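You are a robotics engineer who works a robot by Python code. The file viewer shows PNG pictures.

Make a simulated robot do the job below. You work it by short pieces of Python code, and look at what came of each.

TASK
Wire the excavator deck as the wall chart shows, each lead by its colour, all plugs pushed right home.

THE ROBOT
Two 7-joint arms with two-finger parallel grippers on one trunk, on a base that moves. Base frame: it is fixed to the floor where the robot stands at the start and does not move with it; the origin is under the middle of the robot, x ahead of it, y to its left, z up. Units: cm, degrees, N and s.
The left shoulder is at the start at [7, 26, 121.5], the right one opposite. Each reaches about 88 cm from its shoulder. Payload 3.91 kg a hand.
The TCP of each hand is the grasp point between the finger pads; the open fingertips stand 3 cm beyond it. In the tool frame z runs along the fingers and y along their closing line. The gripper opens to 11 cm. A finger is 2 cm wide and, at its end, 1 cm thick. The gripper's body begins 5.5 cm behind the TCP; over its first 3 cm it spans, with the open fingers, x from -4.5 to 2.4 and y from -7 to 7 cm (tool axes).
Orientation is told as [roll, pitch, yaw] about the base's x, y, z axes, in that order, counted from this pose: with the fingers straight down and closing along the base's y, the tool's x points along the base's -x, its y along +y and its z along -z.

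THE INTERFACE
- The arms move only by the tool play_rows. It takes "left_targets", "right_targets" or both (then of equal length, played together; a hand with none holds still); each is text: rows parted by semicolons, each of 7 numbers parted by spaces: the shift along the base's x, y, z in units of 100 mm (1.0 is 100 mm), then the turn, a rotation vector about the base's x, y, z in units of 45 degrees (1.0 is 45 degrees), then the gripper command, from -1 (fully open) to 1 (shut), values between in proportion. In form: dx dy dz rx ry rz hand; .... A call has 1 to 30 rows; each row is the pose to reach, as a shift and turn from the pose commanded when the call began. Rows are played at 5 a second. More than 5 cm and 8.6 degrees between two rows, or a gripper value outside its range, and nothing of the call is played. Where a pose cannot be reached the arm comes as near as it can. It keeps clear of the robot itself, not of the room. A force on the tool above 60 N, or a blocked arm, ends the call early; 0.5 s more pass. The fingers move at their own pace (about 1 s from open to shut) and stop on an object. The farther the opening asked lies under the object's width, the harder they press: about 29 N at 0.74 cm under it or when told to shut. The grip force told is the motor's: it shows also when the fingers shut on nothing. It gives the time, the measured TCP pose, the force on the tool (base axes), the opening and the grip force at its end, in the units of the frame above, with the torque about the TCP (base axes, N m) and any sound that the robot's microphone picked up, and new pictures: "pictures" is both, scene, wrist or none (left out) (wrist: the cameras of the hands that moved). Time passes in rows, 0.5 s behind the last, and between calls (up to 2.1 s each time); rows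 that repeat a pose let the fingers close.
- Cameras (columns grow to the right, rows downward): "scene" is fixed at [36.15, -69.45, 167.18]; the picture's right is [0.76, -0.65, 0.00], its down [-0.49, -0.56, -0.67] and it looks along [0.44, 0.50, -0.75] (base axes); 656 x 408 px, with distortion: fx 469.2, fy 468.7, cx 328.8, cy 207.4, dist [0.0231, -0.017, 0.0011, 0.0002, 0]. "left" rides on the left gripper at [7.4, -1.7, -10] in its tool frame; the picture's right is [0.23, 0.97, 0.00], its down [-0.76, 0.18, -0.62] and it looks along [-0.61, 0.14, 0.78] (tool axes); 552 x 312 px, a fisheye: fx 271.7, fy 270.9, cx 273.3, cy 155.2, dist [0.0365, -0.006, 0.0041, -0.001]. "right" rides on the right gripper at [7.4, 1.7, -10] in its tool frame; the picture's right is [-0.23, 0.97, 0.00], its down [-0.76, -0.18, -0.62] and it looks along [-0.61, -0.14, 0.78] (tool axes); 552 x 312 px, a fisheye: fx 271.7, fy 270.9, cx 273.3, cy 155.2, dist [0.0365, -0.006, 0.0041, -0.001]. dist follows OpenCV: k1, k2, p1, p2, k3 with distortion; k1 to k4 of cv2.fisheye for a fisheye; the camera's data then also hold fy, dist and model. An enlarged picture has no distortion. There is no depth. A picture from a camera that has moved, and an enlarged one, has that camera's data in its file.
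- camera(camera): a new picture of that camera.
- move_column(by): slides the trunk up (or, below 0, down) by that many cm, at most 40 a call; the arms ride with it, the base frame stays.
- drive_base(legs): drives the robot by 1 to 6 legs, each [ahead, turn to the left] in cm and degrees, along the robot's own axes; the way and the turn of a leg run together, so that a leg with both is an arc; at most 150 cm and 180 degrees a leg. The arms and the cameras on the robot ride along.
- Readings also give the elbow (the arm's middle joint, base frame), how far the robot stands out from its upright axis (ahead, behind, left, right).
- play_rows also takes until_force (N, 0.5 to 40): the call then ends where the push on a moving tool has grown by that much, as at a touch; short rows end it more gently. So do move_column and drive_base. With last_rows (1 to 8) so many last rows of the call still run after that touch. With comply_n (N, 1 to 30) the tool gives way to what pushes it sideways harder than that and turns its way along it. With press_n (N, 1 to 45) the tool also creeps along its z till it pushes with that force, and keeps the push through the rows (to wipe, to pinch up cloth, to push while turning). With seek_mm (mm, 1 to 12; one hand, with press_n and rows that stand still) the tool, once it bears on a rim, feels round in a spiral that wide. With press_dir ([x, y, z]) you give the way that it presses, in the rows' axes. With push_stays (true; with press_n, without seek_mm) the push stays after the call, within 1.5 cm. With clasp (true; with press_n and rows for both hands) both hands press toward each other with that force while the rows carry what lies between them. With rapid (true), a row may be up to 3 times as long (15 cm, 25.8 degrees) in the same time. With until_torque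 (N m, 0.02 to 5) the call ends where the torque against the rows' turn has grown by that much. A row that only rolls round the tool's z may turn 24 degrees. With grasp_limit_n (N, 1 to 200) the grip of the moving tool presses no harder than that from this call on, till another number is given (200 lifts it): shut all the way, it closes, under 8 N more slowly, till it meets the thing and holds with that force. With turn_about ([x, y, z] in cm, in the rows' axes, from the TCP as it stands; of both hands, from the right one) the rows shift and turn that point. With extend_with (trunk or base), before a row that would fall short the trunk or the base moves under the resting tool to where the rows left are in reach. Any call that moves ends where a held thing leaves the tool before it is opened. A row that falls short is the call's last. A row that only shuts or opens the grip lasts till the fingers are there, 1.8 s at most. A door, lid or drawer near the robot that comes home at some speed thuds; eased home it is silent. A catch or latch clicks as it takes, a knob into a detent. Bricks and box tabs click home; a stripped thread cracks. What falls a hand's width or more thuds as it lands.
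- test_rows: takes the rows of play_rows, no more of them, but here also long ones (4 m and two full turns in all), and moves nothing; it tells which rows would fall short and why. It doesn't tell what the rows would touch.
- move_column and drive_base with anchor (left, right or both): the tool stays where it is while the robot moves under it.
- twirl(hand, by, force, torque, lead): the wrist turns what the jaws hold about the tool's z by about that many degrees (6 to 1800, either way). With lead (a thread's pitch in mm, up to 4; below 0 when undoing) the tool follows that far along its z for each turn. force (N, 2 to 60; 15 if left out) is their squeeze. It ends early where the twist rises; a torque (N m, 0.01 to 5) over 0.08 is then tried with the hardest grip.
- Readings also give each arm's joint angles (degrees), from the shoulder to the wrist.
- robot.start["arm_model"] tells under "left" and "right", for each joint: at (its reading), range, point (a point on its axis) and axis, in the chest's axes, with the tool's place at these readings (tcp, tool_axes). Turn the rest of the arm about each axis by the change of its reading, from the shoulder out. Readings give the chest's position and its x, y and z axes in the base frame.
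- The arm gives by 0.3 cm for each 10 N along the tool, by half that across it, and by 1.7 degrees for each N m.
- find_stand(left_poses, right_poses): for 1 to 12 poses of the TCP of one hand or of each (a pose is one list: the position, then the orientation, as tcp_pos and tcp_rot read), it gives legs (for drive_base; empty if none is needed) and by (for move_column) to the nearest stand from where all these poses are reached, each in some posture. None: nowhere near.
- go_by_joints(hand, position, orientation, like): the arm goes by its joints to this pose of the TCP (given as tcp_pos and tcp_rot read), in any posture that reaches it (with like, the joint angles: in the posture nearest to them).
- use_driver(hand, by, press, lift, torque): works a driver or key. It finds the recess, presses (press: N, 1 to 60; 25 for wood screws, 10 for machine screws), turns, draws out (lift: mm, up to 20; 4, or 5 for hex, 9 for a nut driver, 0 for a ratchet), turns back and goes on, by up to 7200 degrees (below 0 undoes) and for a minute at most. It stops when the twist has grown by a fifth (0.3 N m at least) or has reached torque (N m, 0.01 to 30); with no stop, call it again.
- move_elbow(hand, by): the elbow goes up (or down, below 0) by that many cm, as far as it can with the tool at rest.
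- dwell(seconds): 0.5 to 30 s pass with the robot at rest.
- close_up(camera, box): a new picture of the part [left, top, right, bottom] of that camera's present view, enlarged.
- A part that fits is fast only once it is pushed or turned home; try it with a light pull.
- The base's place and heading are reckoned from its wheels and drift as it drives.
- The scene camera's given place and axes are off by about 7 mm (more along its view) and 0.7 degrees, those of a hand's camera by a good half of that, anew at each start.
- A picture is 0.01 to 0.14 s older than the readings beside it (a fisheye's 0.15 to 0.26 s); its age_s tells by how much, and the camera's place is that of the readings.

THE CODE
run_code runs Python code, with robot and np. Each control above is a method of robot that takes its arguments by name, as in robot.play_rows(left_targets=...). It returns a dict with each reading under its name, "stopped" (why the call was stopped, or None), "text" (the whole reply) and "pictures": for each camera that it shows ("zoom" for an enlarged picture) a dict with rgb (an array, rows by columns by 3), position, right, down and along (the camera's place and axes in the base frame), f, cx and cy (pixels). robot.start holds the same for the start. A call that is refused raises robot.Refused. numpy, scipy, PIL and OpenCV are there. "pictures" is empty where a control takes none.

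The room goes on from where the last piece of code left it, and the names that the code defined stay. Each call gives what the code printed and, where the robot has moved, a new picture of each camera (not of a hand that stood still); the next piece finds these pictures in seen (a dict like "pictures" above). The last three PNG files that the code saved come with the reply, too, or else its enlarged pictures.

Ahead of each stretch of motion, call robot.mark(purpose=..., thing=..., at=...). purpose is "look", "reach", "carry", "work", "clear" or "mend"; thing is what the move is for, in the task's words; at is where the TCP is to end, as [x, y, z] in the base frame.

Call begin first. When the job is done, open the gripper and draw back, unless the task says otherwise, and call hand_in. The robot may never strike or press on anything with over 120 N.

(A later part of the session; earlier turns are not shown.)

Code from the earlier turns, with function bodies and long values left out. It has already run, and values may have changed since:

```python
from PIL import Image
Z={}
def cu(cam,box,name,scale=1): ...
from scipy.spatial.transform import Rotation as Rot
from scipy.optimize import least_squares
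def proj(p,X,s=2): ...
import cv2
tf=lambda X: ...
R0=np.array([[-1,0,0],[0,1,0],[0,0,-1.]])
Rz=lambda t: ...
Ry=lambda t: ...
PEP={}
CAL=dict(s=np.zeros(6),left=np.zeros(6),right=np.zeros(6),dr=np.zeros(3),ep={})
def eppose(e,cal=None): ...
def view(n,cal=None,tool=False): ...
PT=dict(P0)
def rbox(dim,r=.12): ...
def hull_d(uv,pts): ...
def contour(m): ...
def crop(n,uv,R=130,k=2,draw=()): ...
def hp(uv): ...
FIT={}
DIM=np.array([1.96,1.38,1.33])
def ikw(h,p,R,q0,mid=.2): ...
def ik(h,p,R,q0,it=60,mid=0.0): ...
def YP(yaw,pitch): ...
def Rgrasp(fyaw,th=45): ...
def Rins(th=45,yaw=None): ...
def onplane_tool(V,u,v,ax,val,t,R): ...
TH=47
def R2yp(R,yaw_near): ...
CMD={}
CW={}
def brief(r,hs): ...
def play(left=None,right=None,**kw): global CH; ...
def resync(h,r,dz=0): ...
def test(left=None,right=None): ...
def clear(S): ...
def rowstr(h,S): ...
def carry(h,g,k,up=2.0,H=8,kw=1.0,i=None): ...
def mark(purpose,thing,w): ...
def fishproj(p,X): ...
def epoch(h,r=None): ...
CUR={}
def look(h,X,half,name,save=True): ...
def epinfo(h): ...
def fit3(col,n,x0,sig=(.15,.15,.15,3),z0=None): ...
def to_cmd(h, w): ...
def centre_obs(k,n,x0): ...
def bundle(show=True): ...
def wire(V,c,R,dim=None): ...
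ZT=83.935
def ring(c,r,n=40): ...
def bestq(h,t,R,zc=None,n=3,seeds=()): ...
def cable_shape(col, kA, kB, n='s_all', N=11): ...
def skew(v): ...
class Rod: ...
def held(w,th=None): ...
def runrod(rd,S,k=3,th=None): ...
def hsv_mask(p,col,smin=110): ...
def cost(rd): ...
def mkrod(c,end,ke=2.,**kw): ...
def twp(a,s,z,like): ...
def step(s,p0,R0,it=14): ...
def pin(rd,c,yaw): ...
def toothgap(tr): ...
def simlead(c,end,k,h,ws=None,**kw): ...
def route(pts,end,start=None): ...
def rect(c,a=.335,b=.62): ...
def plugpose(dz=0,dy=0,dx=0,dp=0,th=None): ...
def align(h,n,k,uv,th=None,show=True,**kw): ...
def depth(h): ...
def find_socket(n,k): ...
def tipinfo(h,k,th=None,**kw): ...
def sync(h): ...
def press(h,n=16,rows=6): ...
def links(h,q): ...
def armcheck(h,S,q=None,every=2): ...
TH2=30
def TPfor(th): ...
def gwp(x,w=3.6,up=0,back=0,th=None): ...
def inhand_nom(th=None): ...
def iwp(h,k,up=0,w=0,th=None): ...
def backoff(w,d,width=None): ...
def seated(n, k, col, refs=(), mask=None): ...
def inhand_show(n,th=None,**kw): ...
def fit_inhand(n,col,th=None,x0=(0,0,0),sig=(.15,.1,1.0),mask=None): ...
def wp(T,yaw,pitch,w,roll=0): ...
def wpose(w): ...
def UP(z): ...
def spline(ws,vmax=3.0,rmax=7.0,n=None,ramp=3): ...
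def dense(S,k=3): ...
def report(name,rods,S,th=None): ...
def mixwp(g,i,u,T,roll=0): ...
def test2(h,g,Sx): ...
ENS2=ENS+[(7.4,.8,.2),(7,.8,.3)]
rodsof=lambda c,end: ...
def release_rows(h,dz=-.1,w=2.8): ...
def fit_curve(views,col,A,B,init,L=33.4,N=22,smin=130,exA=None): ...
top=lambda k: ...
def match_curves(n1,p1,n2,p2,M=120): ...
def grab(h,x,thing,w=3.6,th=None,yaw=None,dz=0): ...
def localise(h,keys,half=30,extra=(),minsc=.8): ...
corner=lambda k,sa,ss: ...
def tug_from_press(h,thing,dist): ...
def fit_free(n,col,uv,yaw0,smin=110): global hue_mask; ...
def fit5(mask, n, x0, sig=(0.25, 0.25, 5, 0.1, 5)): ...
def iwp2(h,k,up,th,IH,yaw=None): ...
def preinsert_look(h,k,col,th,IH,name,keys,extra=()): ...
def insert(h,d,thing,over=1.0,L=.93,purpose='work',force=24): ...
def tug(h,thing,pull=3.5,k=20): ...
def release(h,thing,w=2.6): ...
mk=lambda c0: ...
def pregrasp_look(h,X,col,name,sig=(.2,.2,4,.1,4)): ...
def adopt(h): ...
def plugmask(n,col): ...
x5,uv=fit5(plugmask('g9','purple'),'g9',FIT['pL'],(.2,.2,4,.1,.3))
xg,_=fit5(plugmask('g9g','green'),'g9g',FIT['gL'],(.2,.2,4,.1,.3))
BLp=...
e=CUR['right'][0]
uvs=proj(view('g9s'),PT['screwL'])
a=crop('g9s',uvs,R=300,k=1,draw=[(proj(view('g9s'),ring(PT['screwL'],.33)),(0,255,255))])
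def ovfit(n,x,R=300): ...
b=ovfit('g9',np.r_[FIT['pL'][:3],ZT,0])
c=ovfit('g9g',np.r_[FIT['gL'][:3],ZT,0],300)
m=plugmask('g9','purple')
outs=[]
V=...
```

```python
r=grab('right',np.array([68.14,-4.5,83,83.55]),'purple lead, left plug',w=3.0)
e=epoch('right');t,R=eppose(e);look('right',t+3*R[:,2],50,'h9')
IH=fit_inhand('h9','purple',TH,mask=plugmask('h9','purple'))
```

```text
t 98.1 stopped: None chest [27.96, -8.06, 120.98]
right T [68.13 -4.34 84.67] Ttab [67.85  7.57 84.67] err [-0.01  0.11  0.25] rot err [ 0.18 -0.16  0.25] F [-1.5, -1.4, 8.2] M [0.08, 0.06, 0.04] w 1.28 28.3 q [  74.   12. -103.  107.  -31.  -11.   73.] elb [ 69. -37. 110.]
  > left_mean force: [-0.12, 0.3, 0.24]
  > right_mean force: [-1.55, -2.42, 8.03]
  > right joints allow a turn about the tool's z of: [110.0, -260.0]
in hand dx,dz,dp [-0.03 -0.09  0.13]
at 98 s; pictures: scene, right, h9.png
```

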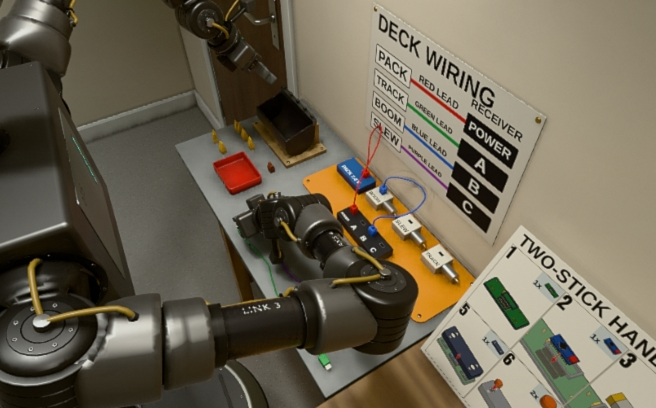

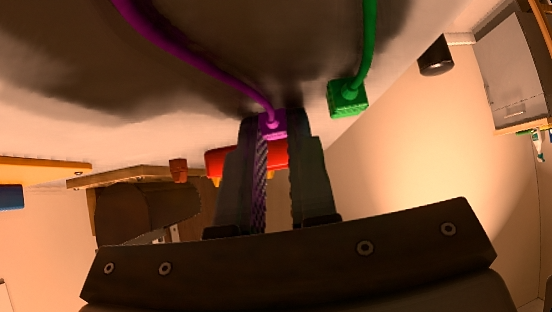

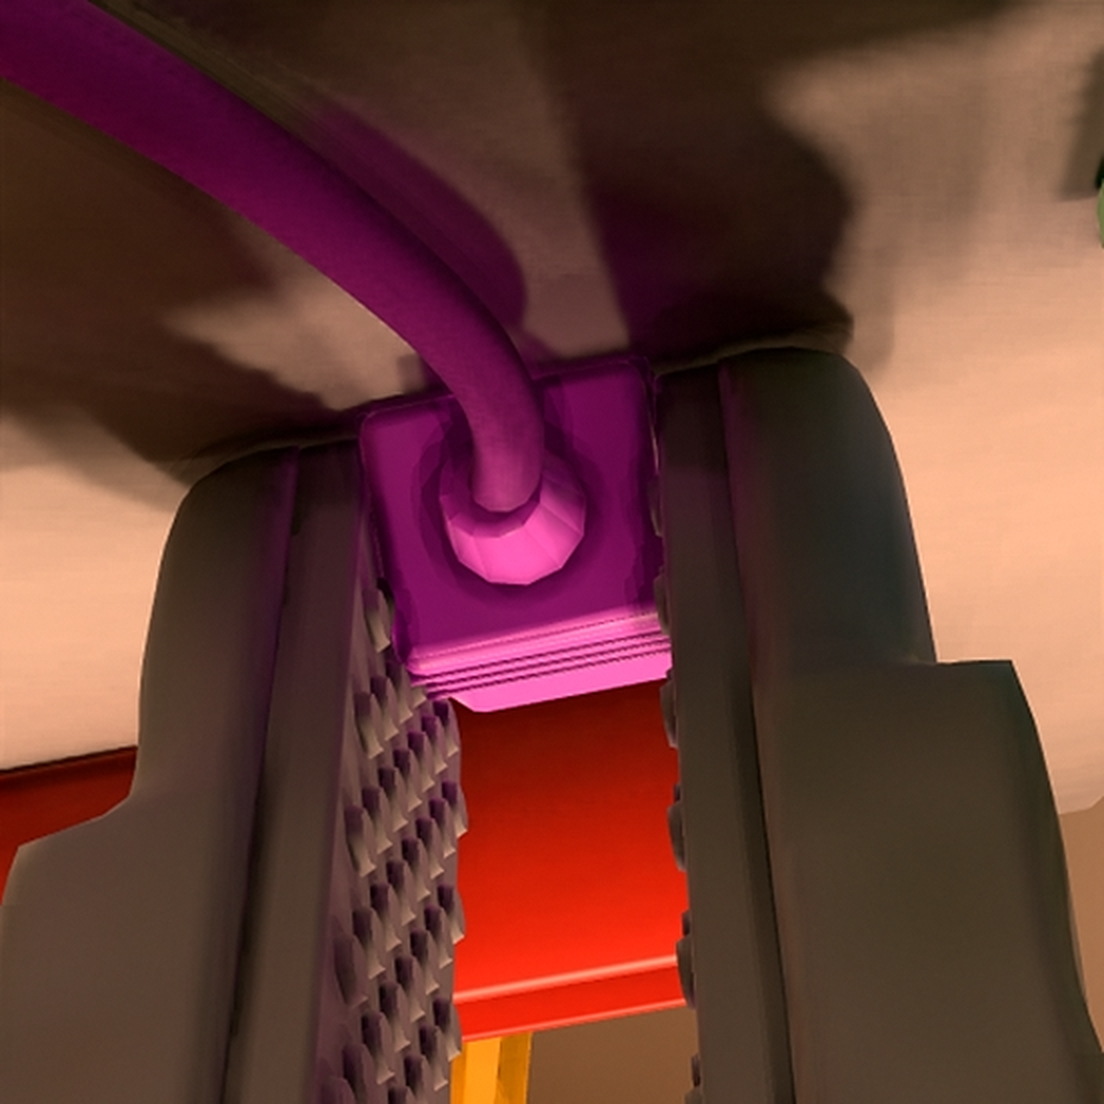

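```python
inhand_show('h9',**IH)
print(ENS2)
g=CW['right'].copy();i=iwp2('right','SLEW',3.3,TH,IH);print(g,i,tf(i[:3]))
```

```text
[(7, 1.5, 0.1), (7, 0.4, 0.2), (7.7, 0.4, 0.4), (7.7, 1.5, 0.2), (7.4, 0.8, 0.2), (7, 0.8, 0.3)]
axis [-0.  0. -1.] finger corner above the rim at home 0.22
[ 68.15  -4.45  84.42  83.   -47.     0.     0.  ] [ 92.2  -31.2   91.16 169.98  42.87   0.     0.  ] [ 96.22 -14.69  91.16]
at 98 s; pictures: ih.png
```

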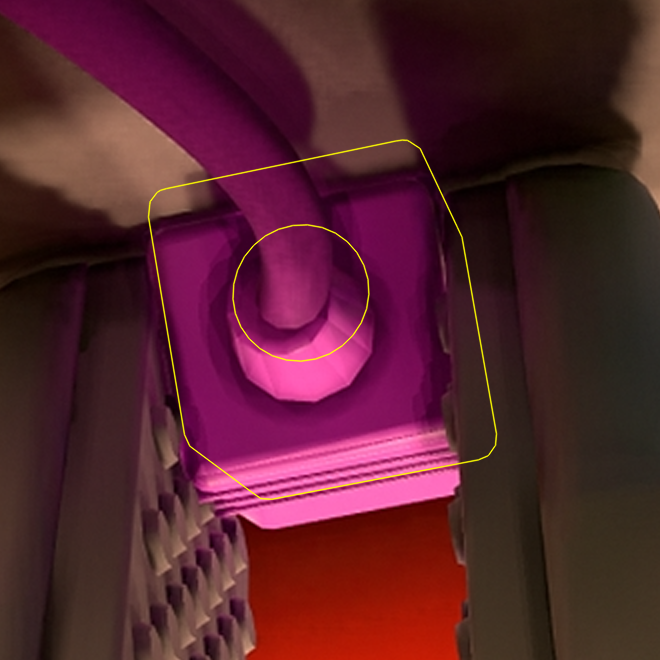

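```python
m=plugmask('h9','purple')
im=cv2.resize(np.asarray(Z['h9']['rgb']),None,fx=2,fy=2,interpolation=cv2.INTER_CUBIC)
Image.fromarray(np.hstack([im[300:760,300:760],np.repeat(m[300:760,300:760,None],3,2).astype(np.uint8)*255])).save('m.png')
print([im[v,u].tolist() for u,v in((420,400),(420,420),(420,440),(600,350),(600,370),(600,385),(600,400),(560,690),(560,710))])
IH=fit_inhand('h9','purple',TH,x0=(0,.12,0),mask=m);inhand_show('h9',**IH)
```

```text
[[52, 4, 31], [120, 15, 84], [124, 13, 85], [65, 35, 32], [56, 0, 34], [103, 8, 70], [104, 7, 70], [254, 109, 189], [92, 8, 2]]
in hand dx,dz,dp [-0.06 -0.07  0.33]
at 98 s; pictures: m.png, ih.png
```

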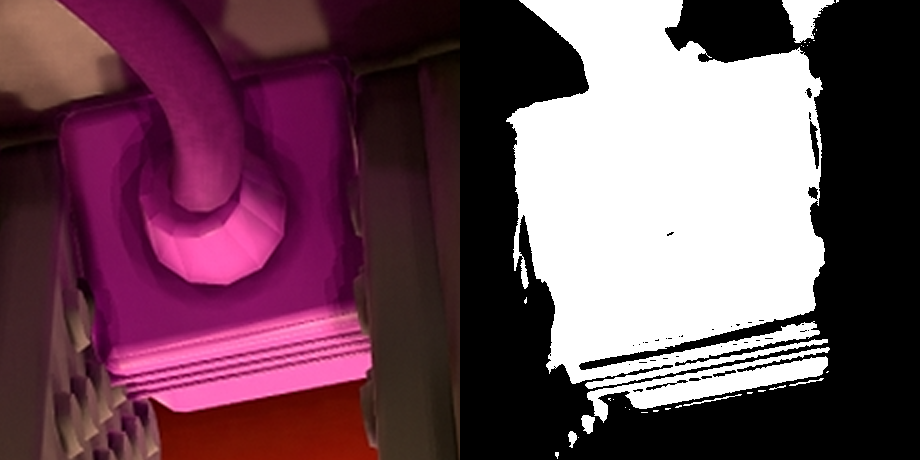

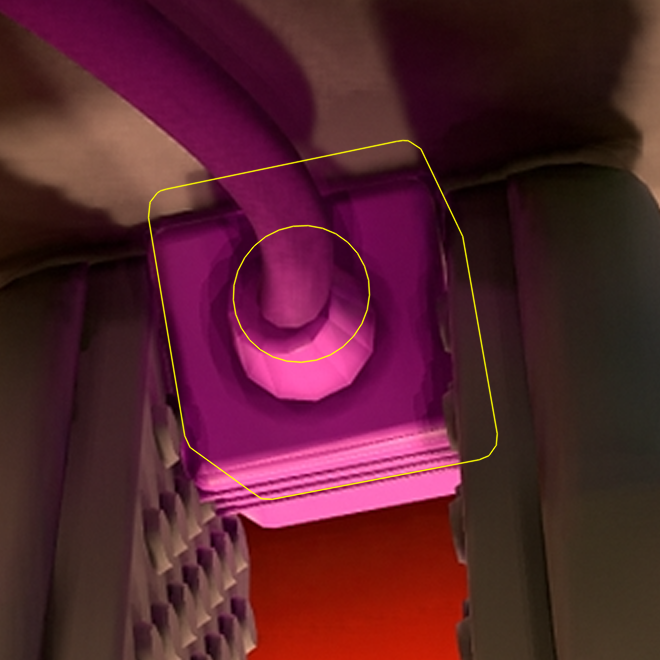

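```python
def plugmask(n,col):
    im=cv2.resize(np.asarray(Z[n]['rgb']),None,fx=2,fy=2,interpolation=cv2.INTER_CUBIC).astype(float);R,G,B=im[...,0],im[...,1],im[...,2]
    return {'blue':B>R*.85+3,'green':G>R*1.05+3,'purple':((B>G*1.55+16)&(R>G*1.3))|((B>G+25)&(R>150))}[col]
m=plugmask('h9','purple')
IH=fit_inhand('h9','purple',TH,x0=(0,.1,0),mask=m);inhand_show('h9',**IH)
```

```text
in hand dx,dz,dp [-0.04  0.08 -0.32]
at 98 s; pictures: ih.png
```

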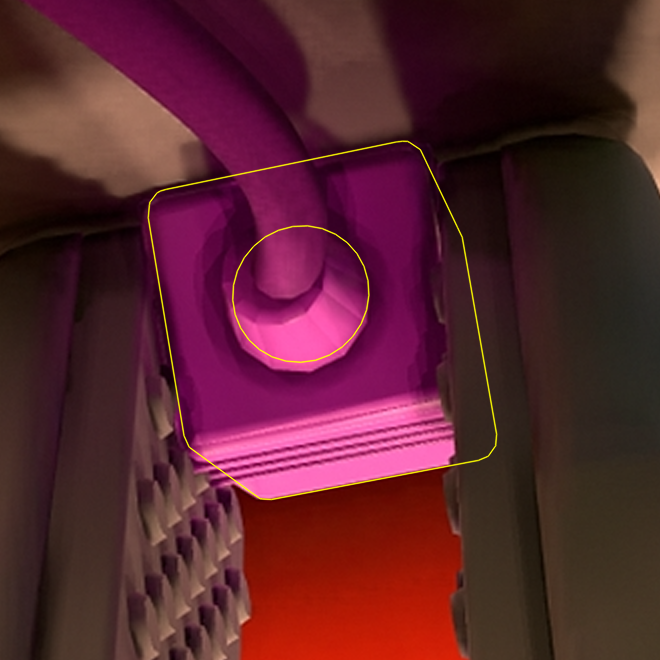

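```python
adopt('right');g=CW['right'].copy();i=iwp2('right','SLEW',3.3,TH,IH);ih=i-UP(3.3)
rods=rodsof('purple','L')
def path(pts,g=g,i=i):
    return spline([g,g+UP(5)]+[mixwp(g,i,u,T,-10*4*u*(1-u)) for u,T in pts]+[i],vmax=2.6,rmax=6.8)
PA={'A':[(.2,(68,3,100)),(.55,(79,-14,109)),(.95,(91,-22,99)),(1,(96.2,-20.5,92.3))],
    'B':[(.2,(70,4,98)),(.55,(82,-12,105)),(.95,(92,-23,98)),(1,(96.2,-21,92.3))],
    'C':[(.2,(68,0,102)),(.55,(77,-17,112)),(.95,(90,-24,100)),(1,(96.2,-21.5,92.3))]}
RES={}
for k,p in PA.items():
    Sx=path(p);print(k,len(Sx));RES[k]=report(k,rods,np.vstack([g,Sx,spline([i,ih],vmax=1)]))
```

```text
axis [ 0.  0. -1.] finger corner above the rim at home 0.2
A 28
   A free [ 71.5 -27.5  84.6] yaw 186 roll 1 tooth gap [16.4, 1.4] min a 68.0 min s -29.4
   A free [ 72.5 -27.3  84.6] yaw 182 roll 1 tooth gap [16.4, 1.4] min a 68.0 min s -29.3
   A free [ 73.1 -27.4  84.7] yaw 181 roll 1 tooth gap [16.4, 1.4] min a 68.0 min s -30.1
   A free [ 71.4 -28.   84.6] yaw 189 roll 1 tooth gap [16.4, 1.4] min a 68.0 min s -29.5
   A free [ 71.5 -27.9  84.6] yaw 188 roll 1 tooth gap [16.4, 1.4] min a 68.0 min s -29.4
   A free [ 70.9 -27.7  84.6] yaw 193 roll 1 tooth gap [16.4, 1.4] min a 68.0 min s -29.4
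B 27
   B free [ 70.8 -27.2  84.6] yaw 189 roll 1 tooth gap [16.4, 1.3] min a 68.0 min s -29.4
   B free [ 71.6 -26.6  84.6] yaw 183 roll 1 tooth gap [16.4, 1.4] min a 67.8 min s -29.3
   B free [ 70.6 -26.4  84.7] yaw 186 roll 90 tooth gap [16.4, 1.4] min a 68.0 min s -29.3
   B free [ 70.8 -27.7  84.6] yaw 190 roll 1 tooth gap [16.4, 1.4] min a 68.0 min s -29.4
   B free [ 70.8 -27.5  84.6] yaw 190 roll 1 tooth gap [16.4, 1.4] min a 68.0 min s -29.4
   B free [ 70.5 -27.   84.6] yaw 193 roll 1 tooth gap [16.4, 1.3] min a 68.0 min s -29.4
C 30
   C free [ 71.7 -28.4  84.6] yaw 189 roll 1 tooth gap [16.4, 1.5] min a 68.0 min s -30.4
   C free [ 72.6 -28.6  84.6] yaw 186 roll 1 tooth gap [16.4, 1.5] min a 68.0 min s -30.8
   C free [ 73.4 -28.6  84.7] yaw 185 roll 1 tooth gap [16.4, 1.5] min a 68.0 min s -31.6
   C free [ 71.7 -28.6  84.6] yaw 190 roll 1 tooth gap [16.4, 1.5] min a 68.0 min s -30.8
   C free [ 71.8 -28.6  84.6] yaw 190 roll 1 tooth gap [16.4, 1.5] min a 68.0 min s -30.7
   C free [ 71.6 -28.3  84.6] yaw 192 roll 1 tooth gap [16.4, 1.5] min a 68.0 min s -30.1
at 98 s; pictures: none, as the robot has not moved
```

```python
PA['A']=[(.2,(68,3,100)),(.55,(79,-14,109)),(.95,(91,-23,99)),(1,(96.2,-22,92.0))]
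Sx=path(PA['A']);print(len(Sx));print(np.array([np.r_[tf(w[:3]),w[3:5]] for w in Sx]).round(1)[12:])
test(right=Sx);print(armcheck('right',Sx))
```

```text
28
[[ 76.4  -9.3 105.4 123.9  -4.8]
 [ 78.1 -11.4 105.8 128.6   0.1]
 [ 79.7 -13.3 105.8 133.3   5. ]
 [ 81.4 -15.  105.4 138.    9.9]
 [ 83.1 -16.6 104.7 142.8  14.9]
 [ 84.8 -18.  103.7 147.5  19.9]
 [ 86.7 -19.3 102.3 152.4  24.9]
 [ 88.5 -20.4 100.7 156.9  29.6]
 [ 90.3 -21.2  99.  160.9  33.8]
 [ 92.  -21.7  97.1 164.2  37.3]
 [ 93.7 -21.6  95.1 166.9  40.1]
 [ 95.1 -20.5  93.3 168.8  42.1]
 [ 96.  -18.4  92.  169.7  43. ]
 [ 96.3 -16.6  91.5 169.9  43.3]
 [ 96.4 -15.3  91.2 170.   43.3]
 [ 96.4 -14.7  91.1 170.   43.3]]
every row is in reach
  T [67.9  7.5 85.3] [ 83. -47.   0.  -0.] hand a<75.5 s -10.2..8.3 z>84.6 arm a<76.8 z>92.0 [  73.   12. -101.  107.  -32.  -11.   73.] 0.0
  T [67.9  7.1 88.5] [ 85. -46.   0.  -1.] hand a<75.7 s -10.5..8.0 z>87.7 arm a<77.4 z>95.5 [ 77.  12. -98. 110. -37. -10.  78.] 0.0
  T [68.3  5.4 93.2] [ 90. -40.   0.  -2.] hand a<76.5 s -11.9..6.5 z>92.5 arm a<78.4 z>101.4 [ 86.  11. -96. 112. -45.  -4.  83.] 0.0
  T [69.2  2.6 97.4] [ 98. -32.   0.  -5.] hand a<77.7 s -13.8..4.1 z>96.7 arm a<78.4 z>106.9 [ 96.  10. -95. 112. -52.   5.  83.] 0.0
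  T [ 71.  -1. 101.] [106. -23.   0.  -6.] hand a<79.2 s -16.1..0.9 z>100.3 arm a<78.1 z>111.6 [104.  10. -95. 110. -58.  13.  76.] 0.0
  T [ 73.4  -5.  103.7] [115. -14.   0.  -8.] hand a<82.1 s -18.5..-1.7 z>103.1 arm a<79.5 z>115.0 [112.  11. -98. 108. -63.  19.  64.] 0.0
  T [ 76.4  -9.3 105.4] [124.  -5.   0.  -8.] hand a<85.1 s -20.9..-4.2 z>105.0 arm a<80.9 z>117.2 [ 118.   11. -102.  105.  -66.   21.   50.] 0.0
  T [ 79.7 -13.3 105.8] [133.   5.   0.  -8.] hand a<87.5 s -22.7..-6.7 z>105.4 arm a<81.9 z>117.6 [ 121.   11. -108.  104.  -68.   18.   36.] 0.0
  T [ 83.1 -16.6 104.7] [143.  15.   0.  -7.] hand a<89.1 s -23.9..-9.1 z>104.2 arm a<83.0 z>116.0 [ 122.   12. -113.  105.  -67.   10.   24.] 0.0
  T [ 86.7 -19.3 102.3] [152.  25.   0.  -5.] hand a<90.2 s -26.3..-11.4 z>101.7 arm a<84.1 z>112.7 [ 119.   13. -118.  106.  -64.   -3.   13.] 0.0
  T [ 90.3 -21.2  99. ] [161.  34.   0.  -3.] hand a<91.4 s -28.1..-13.5 z>98.3 arm a<85.6 z>108.2 [ 113.   16. -120.  106.  -61.  -18.    2.] 0.0
  T [ 93.7 -21.6  95.1] [167.  40.   0.  -1.] hand a<94.5 s -28.6..-14.3 z>94.4 arm a<87.6 z>103.2 [ 105.   18. -119.  101.  -56.  -30.  -11.] 0.0
  T [ 96.  -18.4  92. ] [170.  43.   0.  -0.] hand a<96.7 s -25.4..-11.4 z>91.3 arm a<89.2 z>99.6 [  98.   14. -116.   94.  -53.  -35.  -18.] 0.0
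  T [ 96.4 -15.3  91.2] [170.  43.   0.  -0.] hand a<97.1 s -22.3..-8.3 z>90.5 arm a<89.5 z>98.7 [  94.   11. -112.   90.  -56.  -37.  -19.] 0.0
  T [ 96.4 -14.7  91.1] [170.  43.   0.   0.] hand a<97.1 s -21.7..-7.7 z>90.5 arm a<89.6 z>98.7 [  93.   10. -110.   89.  -57.  -38.  -20.] 0.0
[  93.35   10.08 -110.01   89.3   -57.2   -37.92  -19.77]
at 98 s; pictures: scene
```

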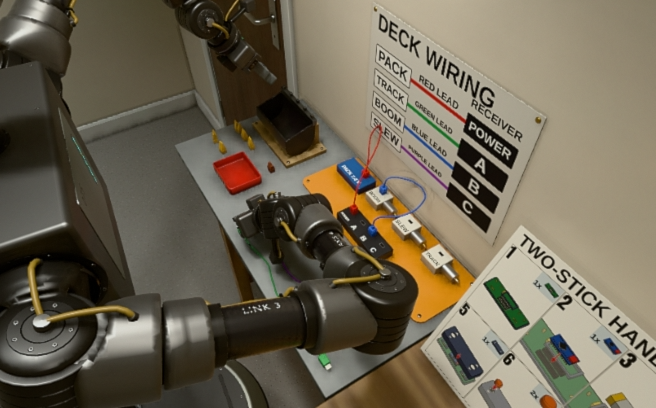

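```python
mark('carry','purple lead, plug to SLEW',i);r=play(right=Sx)
d,I2=preinsert_look('right','SLEW','purple',TH,IH,'p9',['SLEW','TRACK','C'])
```

```text
t 104.2 stopped: None chest [28.15, -8.05, 120.91]
right T [ 92.35 -31.16  90.78] Ttab [ 96.36 -14.62  90.78] err [-0.01  0.07 -0.36] rot err [ 0.13 -0.11 -0.35] F [0.2, 0.6, 0.3] M [-0.03, -0.04, -0.01] w 1.28 29.0 q [ 101.    5. -125.   91.  -49.  -32.  -10.] elb [ 71. -34. 127.]
  > right joints allow a turn about the tool's z of: [360.0, -170.0]
  not seen SLEW 0.43
  not seen C 0.06
localised by ['TRACK'] shift [ 0.05  0.04 -0.02  0.01 -0.01  0.01] res(cm) [-0. -0.]
in hand dx,dz,dp [-0.05 -0.03  0.44]
socket vs map [0. 0. 0.] tip - socket [0.05 0.06 1.96] axis [ 0.  0. -1.] wide [-0.01 -1.   -0.  ]
at 104 s; pictures: scene, right, p9.png, ov.png
```

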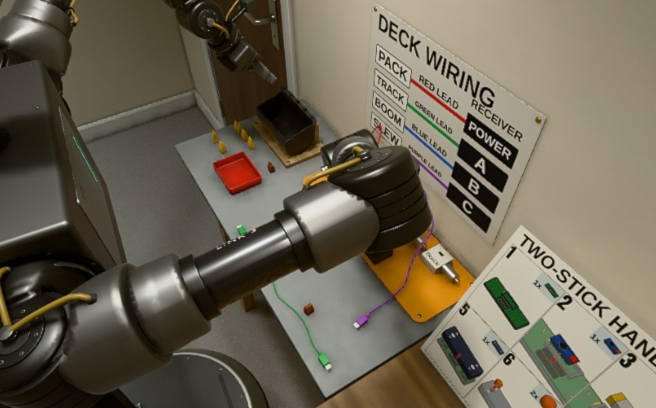

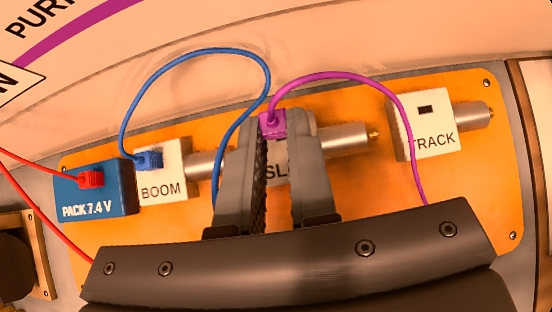

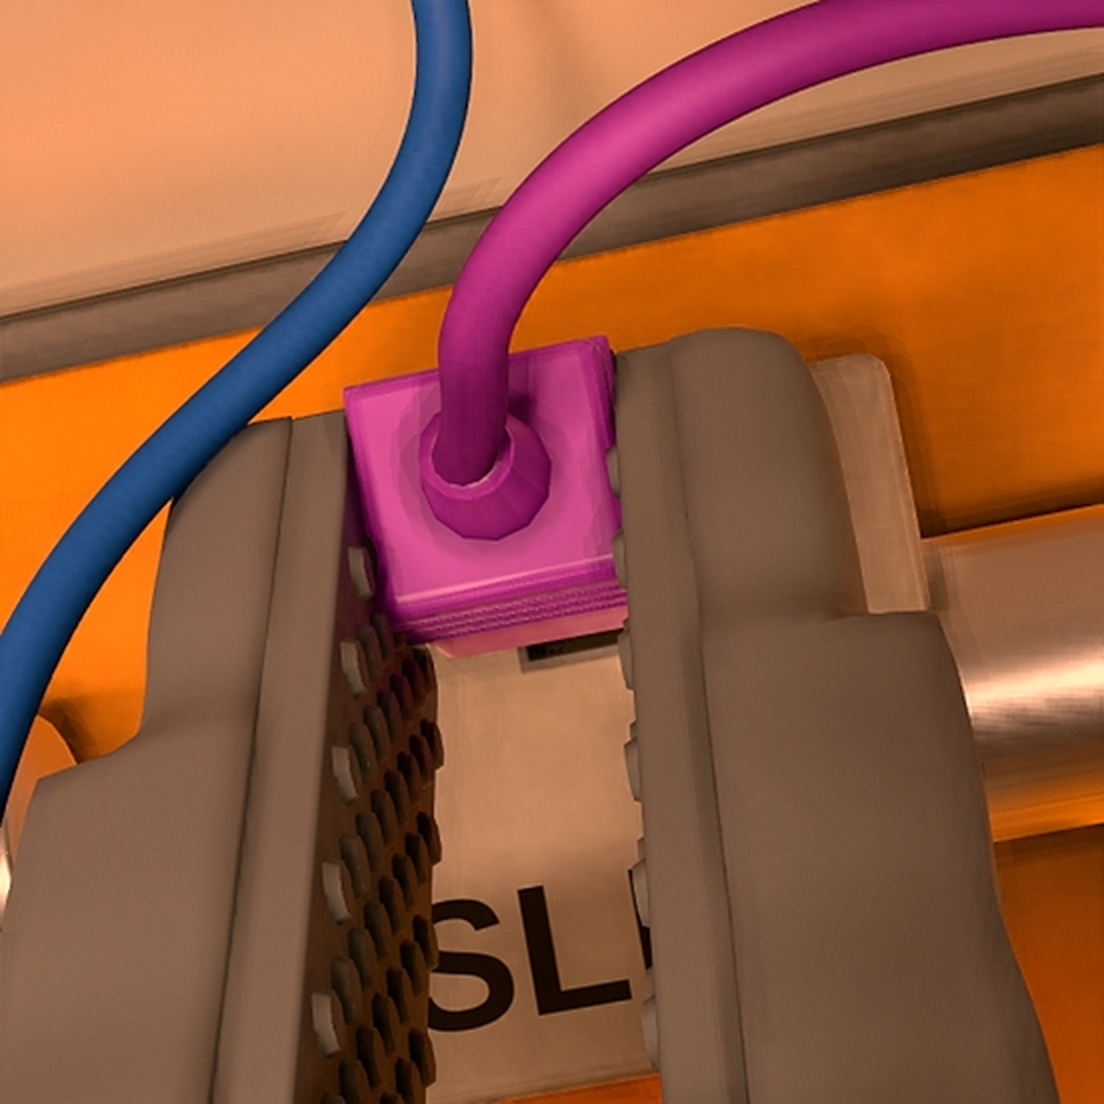

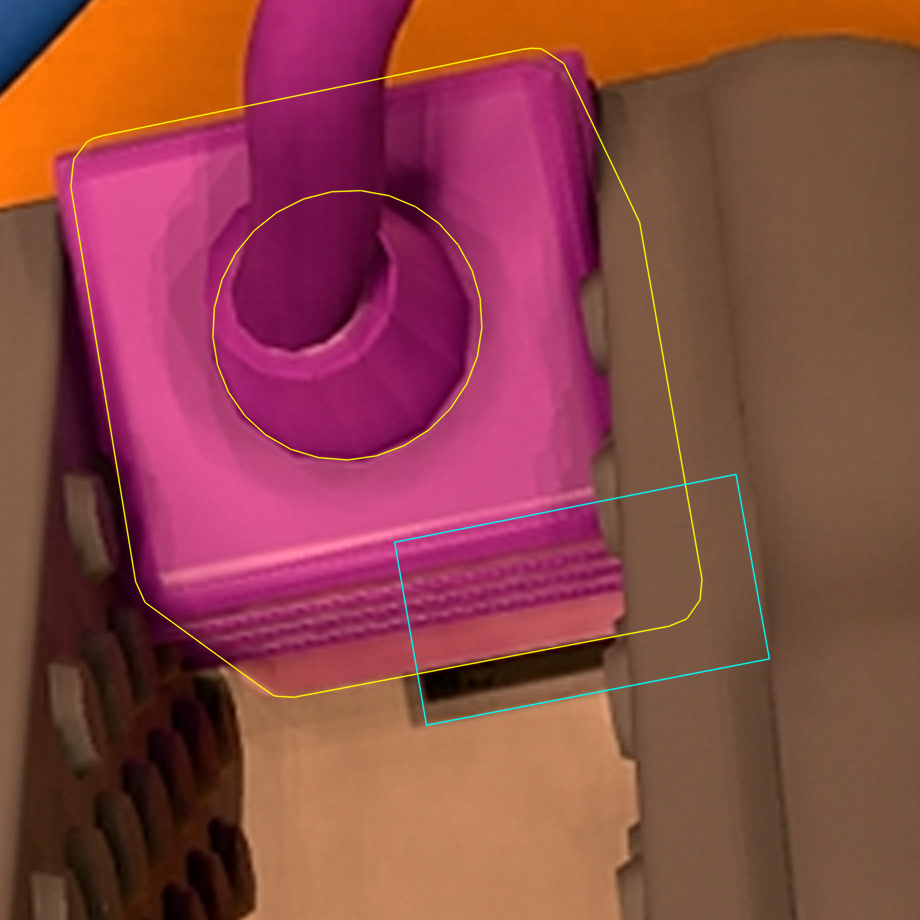

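```python
cs=[(sa,ss,proj(view('p9'),corner('SLEW',sa,ss))) for sa in(-1,1) for ss in(-1,1)];print(cs)
c_=max(cs,key=lambda c:c[2][1]-c[2][0]);print(c_)
localise('right',['TRACK'],extra=[('p9',c_[2]+[-7,1],corner('SLEW',c_[0],c_[1]))])
IH['dy']=0
d=tipinfo('right','SLEW',th=TH,**IH)
```

```text
[(-1, -1, array([700.21, 638.96])), (-1, 1, array([528.77, 672.14])), (1, -1, array([683.51, 546.67])), (1, 1, array([512.83, 580.6 ]))]
(-1, 1, array([528.77, 672.14]))
localised by ['TRACK', 'x'] shift [ 0.06  0.   -0.1   0.01 -0.    0.01] res(cm) [-0. -0.  0. -0.]
tip - socket [0.06 0.02 1.88]  body front above the rim 2.81 axis [ 0.  0. -1.]
at 104 s; pictures: 301_zoom.png
```

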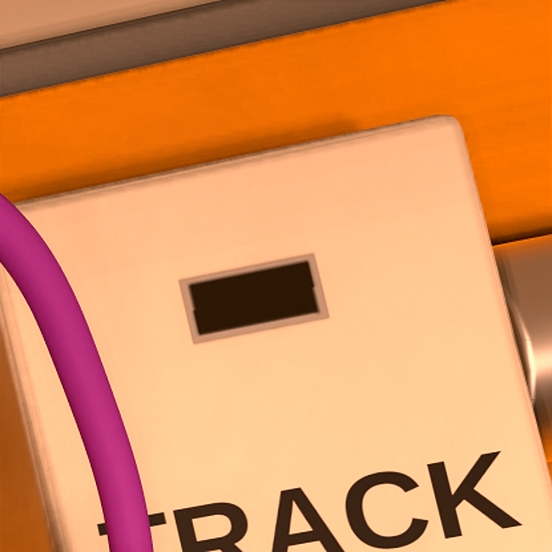

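```python
IH.pop('dy',None)
r=insert('right',np.array([.04,.04,1.88]),'purple lead, plug into SLEW',over=.9,force=22)
print([l for l in r['text'].split('\n') if 'sound' in l or 'heard' in l or 'snap' in l])
```

```text
t 108.1 stopped: None chest [27.98, -8.12, 120.85]
right T [ 92.31 -31.18  87.78] Ttab [ 96.32 -14.65  87.78] err [-0.06  0.07  0.83] rot err [-0.02 -0.71 -0.01] F [-1.2, -0.5, 11.8] M [-0.08, -0.17, -0.06] w 1.28 28.6 q [  96.    6. -123.   88.  -48.  -36.  -14.] elb [ 71. -34. 123.]
  > left_mean force: [-0.01, -0.32, -0.29]
  > right_mean force: [-1.53, -0.75, 11.48]
  > right joints allow a turn about the tool's z of: [360.0, -170.0]
  > heard: snap
from home (a,s,z): [ 0.    0.   -0.19]
['heard: snap']
at 108 s; pictures: scene, right
```

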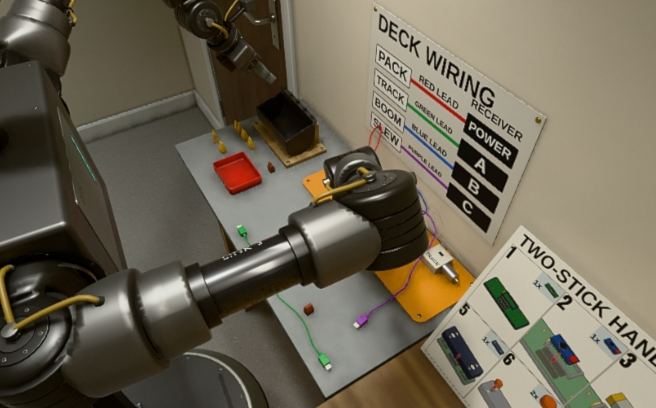

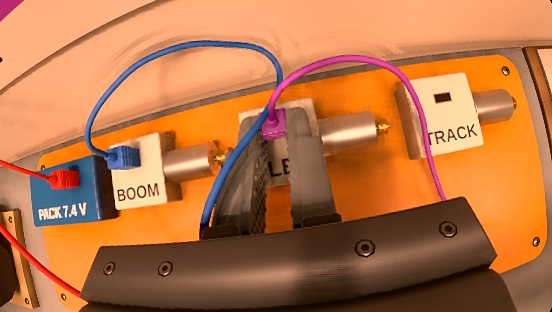

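```python
e=epoch('right');localise('right',['TRACK']);t,R=eppose(e);look('right',t+3*R[:,2]-[0,0,.5],55,'q9')
d=tipinfo('right','SLEW',th=TH,**IH);inhand_show('q9',**IH)
```

```text
localised by ['TRACK'] shift [ 0.05  0.01 -0.    0.   -0.    0.01] res(cm) [-0. -0.]
tip - socket [ 0.01  0.04 -1.03]  body front above the rim -0.1 axis [ 0.01  0.   -1.  ]
at 108 s; pictures: q9.png, ih.png
```

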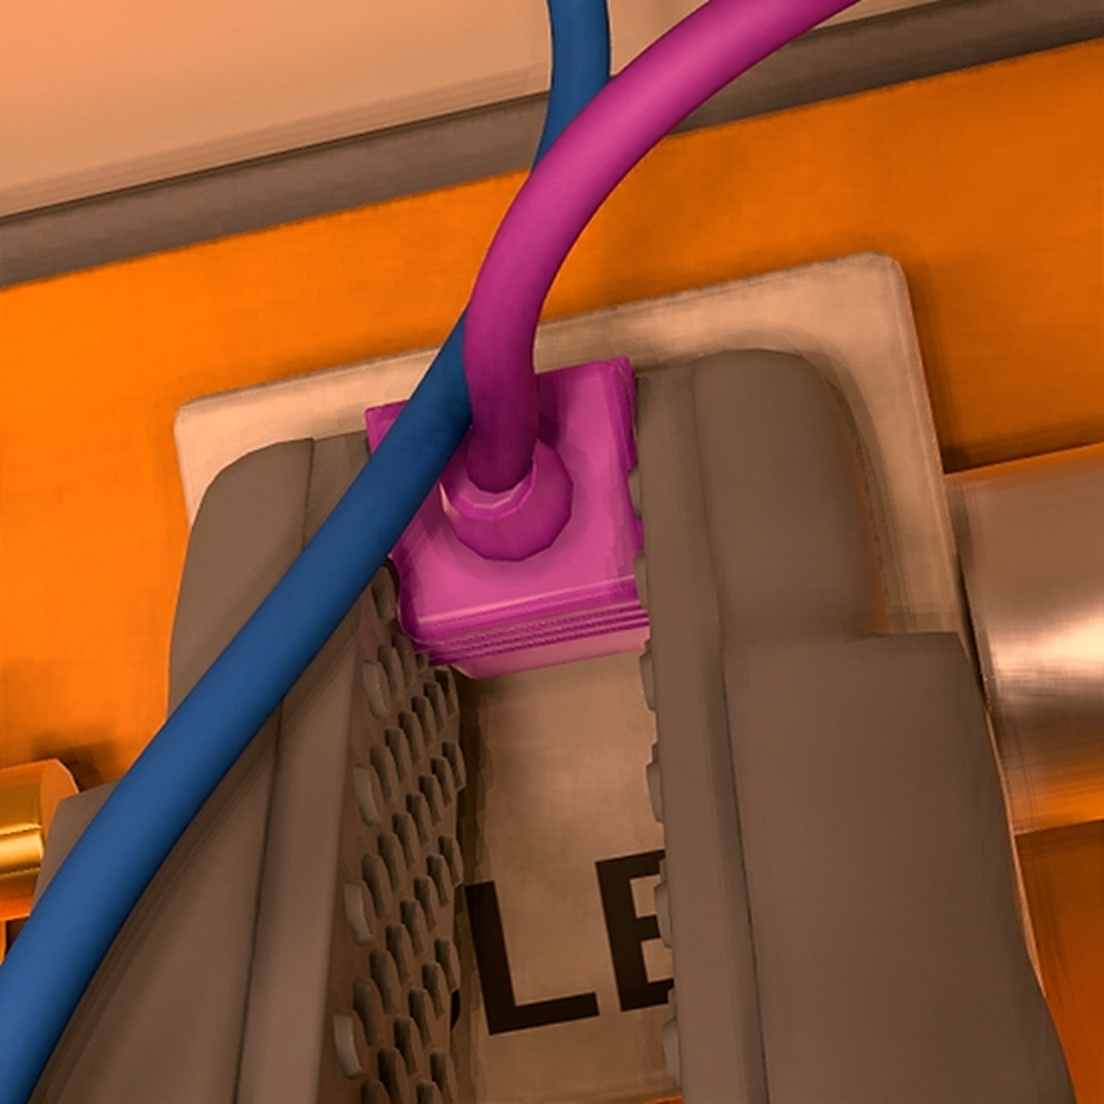

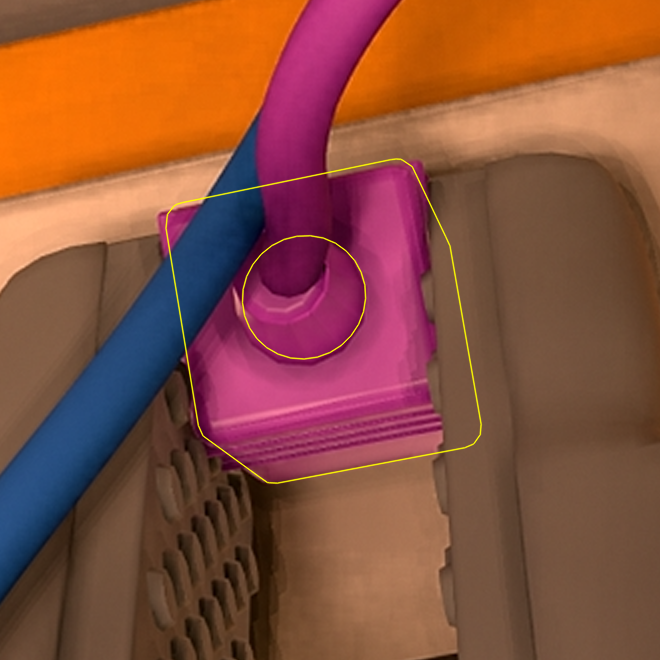

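```python
r=tug('right','purple plug in SLEW',pull=3.5,k=17.5)
```

```text
t 109.4 stopped: None chest [28.22, -8.09, 120.99]
right T [ 92.32 -31.19  87.77] Ttab [ 96.34 -14.66  87.77] err [-0.04  0.06 -0.05] rot err [-0.15  0.22  0.41] F [-1.9, -0.3, -4.7] M [0.0, 0.12, -0.01] w 1.28 28.6 q [  96.    6. -123.   89.  -48.  -35.  -15.] elb [ 72. -34. 123.]
  > left_mean force: [-0.36, 0.41, 0.21]
  > right_mean force: [-1.01, -0.53, -4.33]
  > right joints allow a turn about the tool's z of: [360.0, -170.0]
from home (a,s,z): [ 0.02 -0.   -0.2 ]
at 109 s; pictures: scene
```

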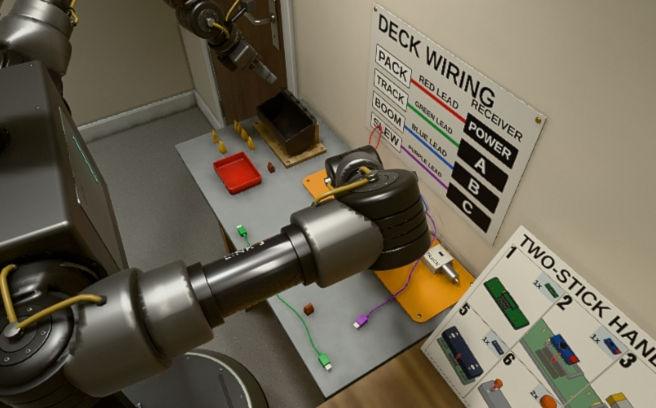

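```python
cu('scene',[325,285,405,355],'s9',2)
cu('scene',[250,220,470,390],'s9w',2)
```

```text
s9 2767.9 114.9 -457.3 (412, 656, 3)
s9w 1139.6 252.3 -30.5 (412, 656, 3)
at 109 s; pictures: s9.png, s9w.png
```

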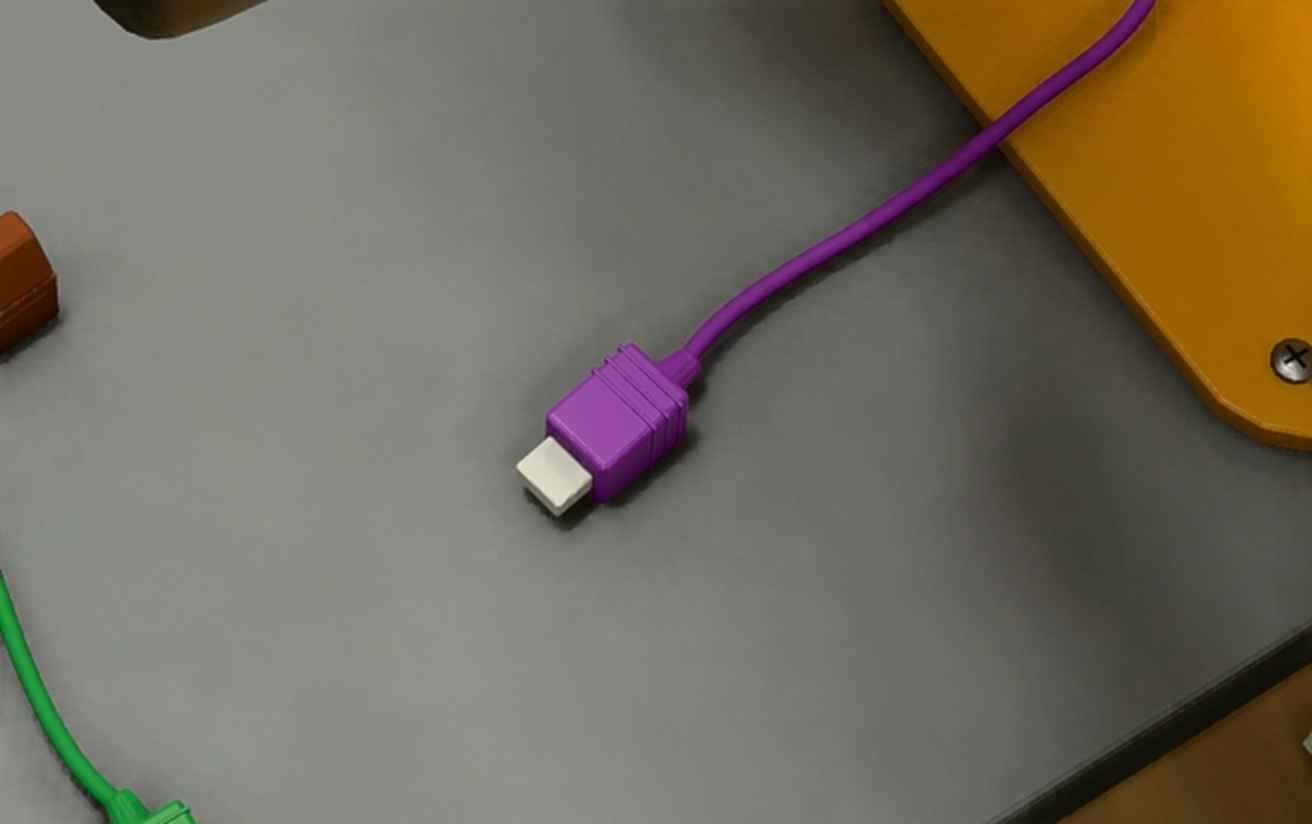

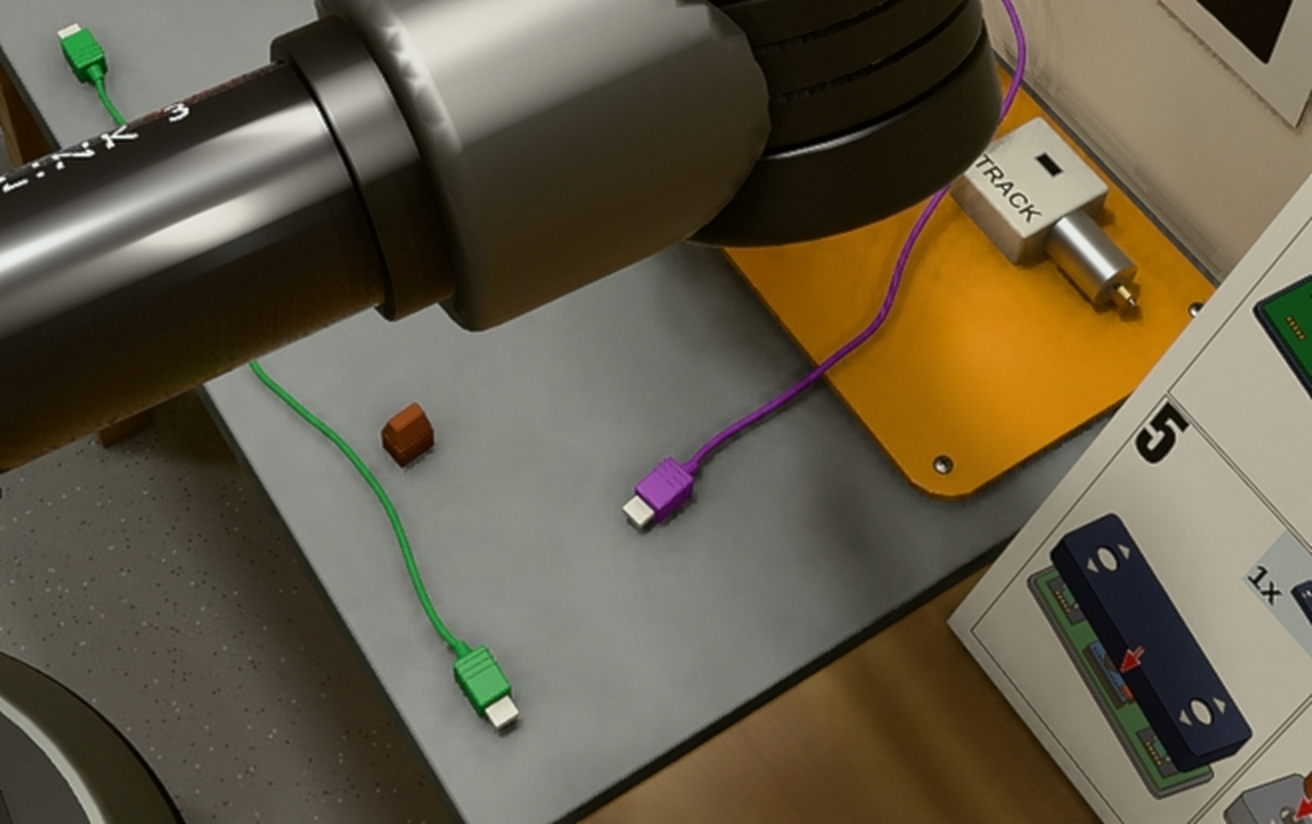

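```python
X=fit_free('s9','purple',(620,420),178)
c0=CW['right'].copy();c0[5]=2.6
g1=gwp(X,w=3.2,up=3,th=TH2);g1[3]+=360*round((c0[3]-g1[3])/360);print(g1,tf(g1[:3]))
mid=mixwp(c0,g1,.35,(81,-21,99));mid[5]=3.2
S=spline([c0,backoff(c0,7,2.6)+UP(1),mid,g1+UP(5),g1]);print(len(S));test(right=S);armcheck('right',S)
gg=gwp(X,w=3.2,th=TH2);gg[3]=g1[3];armcheck('right',np.array([g1,gg]))
```

```text
[ 68.91 -40.42 181.06] [ 74.89 -27.82   0.  ] yaw 191.0792855664279
[ 69.04 -40.42  87.58 181.06 -30.     3.2    0.  ] [ 75.02 -27.8   87.58]
17
every row is in reach
  T [ 95.9 -14.7  88.4] [170.  43.   3.  -0.] hand a<96.7 s -21.7..-7.7 z>87.7 arm a<89.1 z>95.9 [  95.    7. -120.   90.  -51.  -37.  -15.] 0.0
  T [ 93.5 -15.1  91. ] [170.  42.   3.  -0.] hand a<94.3 s -22.1..-8.1 z>90.3 arm a<87.0 z>98.8 [  96.   10. -114.   96.  -59.  -38.  -11.] 0.0
  T [ 89.1 -16.7  94.3] [171.  35.   3.  -0.] hand a<89.9 s -23.8..-9.7 z>93.8 arm a<84.2 z>103.4 [ 101.   14. -110.  106.  -67.  -29.   -6.] 0.0
  T [ 84.6 -19.3  96. ] [173.  22.   3.  -0.] hand a<88.6 s -26.7..-12.4 z>95.6 arm a<83.0 z>106.8 [ 106.   19. -108.  109.  -70.  -12.   -8.] 0.0
  T [ 81.4 -21.7  96. ] [175.   9.   3.  -0.] hand a<89.2 s -29.1..-14.7 z>95.9 arm a<83.6 z>107.8 [ 108.   21. -110.  106.  -71.    4.  -15.] 0.0
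  T [ 78.9 -23.9  95.1] [177.  -4.   3.  -0.] hand a<90.1 s -31.1..-16.6 z>95.0 arm a<86.1 z>107.1 [ 109.   20. -114.  100.  -72.   18.  -23.] 0.0
  T [ 76.7 -26.   93.2] [179. -18.   3.  -0.] hand a<90.7 s -32.8..-18.1 z>92.9 arm a<88.8 z>104.5 [ 107.   16. -121.   91.  -74.   31.  -34.] 0.0
  T [ 75.2 -27.6  89.7] [181. -29.   3.  -0.] hand a<91.0 s -34.1..-19.2 z>89.2 arm a<91.0 z>99.7 [ 103.   10. -129.   81.  -76.   40.  -44.] 0.0
  T [ 75.  -27.8  87.6] [181. -30.   3.   0.] hand a<91.1 s -34.2..-19.3 z>87.1 arm a<91.3 z>97.4 [ 100.    9. -131.   78.  -75.   41.  -46.] 0.0
  T [ 75.  -27.8  87.6] [181. -30.   3.   0.] hand a<91.1 s -34.2..-19.3 z>87.1 arm a<91.3 z>97.4 [ 100.    9. -130.   78.  -76.   40.  -46.] 0.0
  T [ 75.  -27.8  84.6] [181. -30.   3.   0.] hand a<91.1 s -34.2..-19.3 z>84.1 arm a<91.3 z>94.4 [  97.    8. -131.   76.  -74.   39.  -46.] 0.0
at 109 s; pictures: scene, ov.png
```

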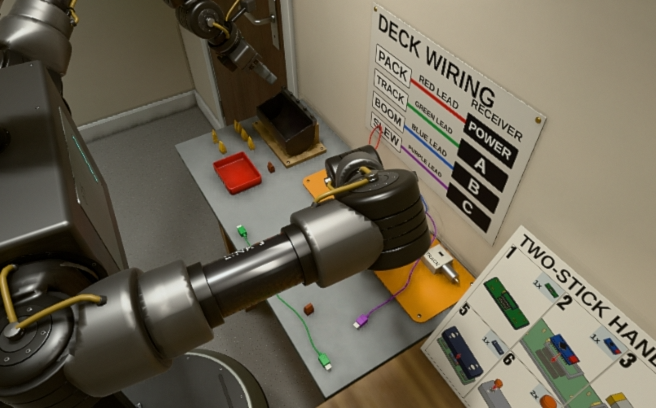

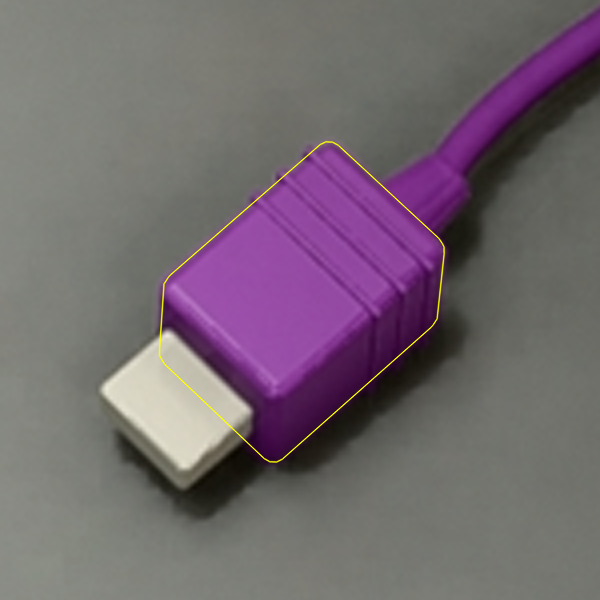

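```python
r=release('right','purple plug in SLEW',w=2.6)
c0=CW['right'].copy()
S=spline([c0,backoff(c0,7,2.6)+UP(.5),mid,g1+UP(5),g1])
mark('reach','purple lead, free plug',g1);r=play(right=S)
x5=pregrasp_look('right',X,'purple','g10')
```

```text
t 110.5 stopped: None chest [28.18, -8.06, 121.0]
right T [ 92.43 -31.09  87.88] Ttab [ 96.43 -14.54  87.88] err [0.12 0.17 0.3 ] rot err [-0.15  0.22  0.41] F [0.6, -1.0, 0.1] M [0.0, -0.02, 0.0] w 2.58 0.1 q [  96.    6. -123.   88.  -48.  -35.  -15.] elb [ 72. -34. 123.]
  > right joints allow a turn about the tool's z of: [360.0, -170.0]
t 114.4 stopped: None chest [28.2, -8.06, 120.99]
right T [ 69.16 -40.51  87.91] Ttab [ 75.15 -27.86  87.91] err [ 0.11 -0.09  0.34] rot err [ 0.34  0.11 -0.16] F [0.5, 0.4, -0.4] M [0.02, 0.01, 0.01] w 3.19 0.1 q [ 102.    8. -134.   79.  -71.   43.  -44.] elb [ 71. -36. 126.]
  > right joints allow a turn about the tool's z of: [220.0, -130.0]
[ 68.86 -40.54 179.66  83.98   1.52] [-0.05 -0.11 -1.4   0.04]
at 114 s; pictures: scene, right, ov.png
```

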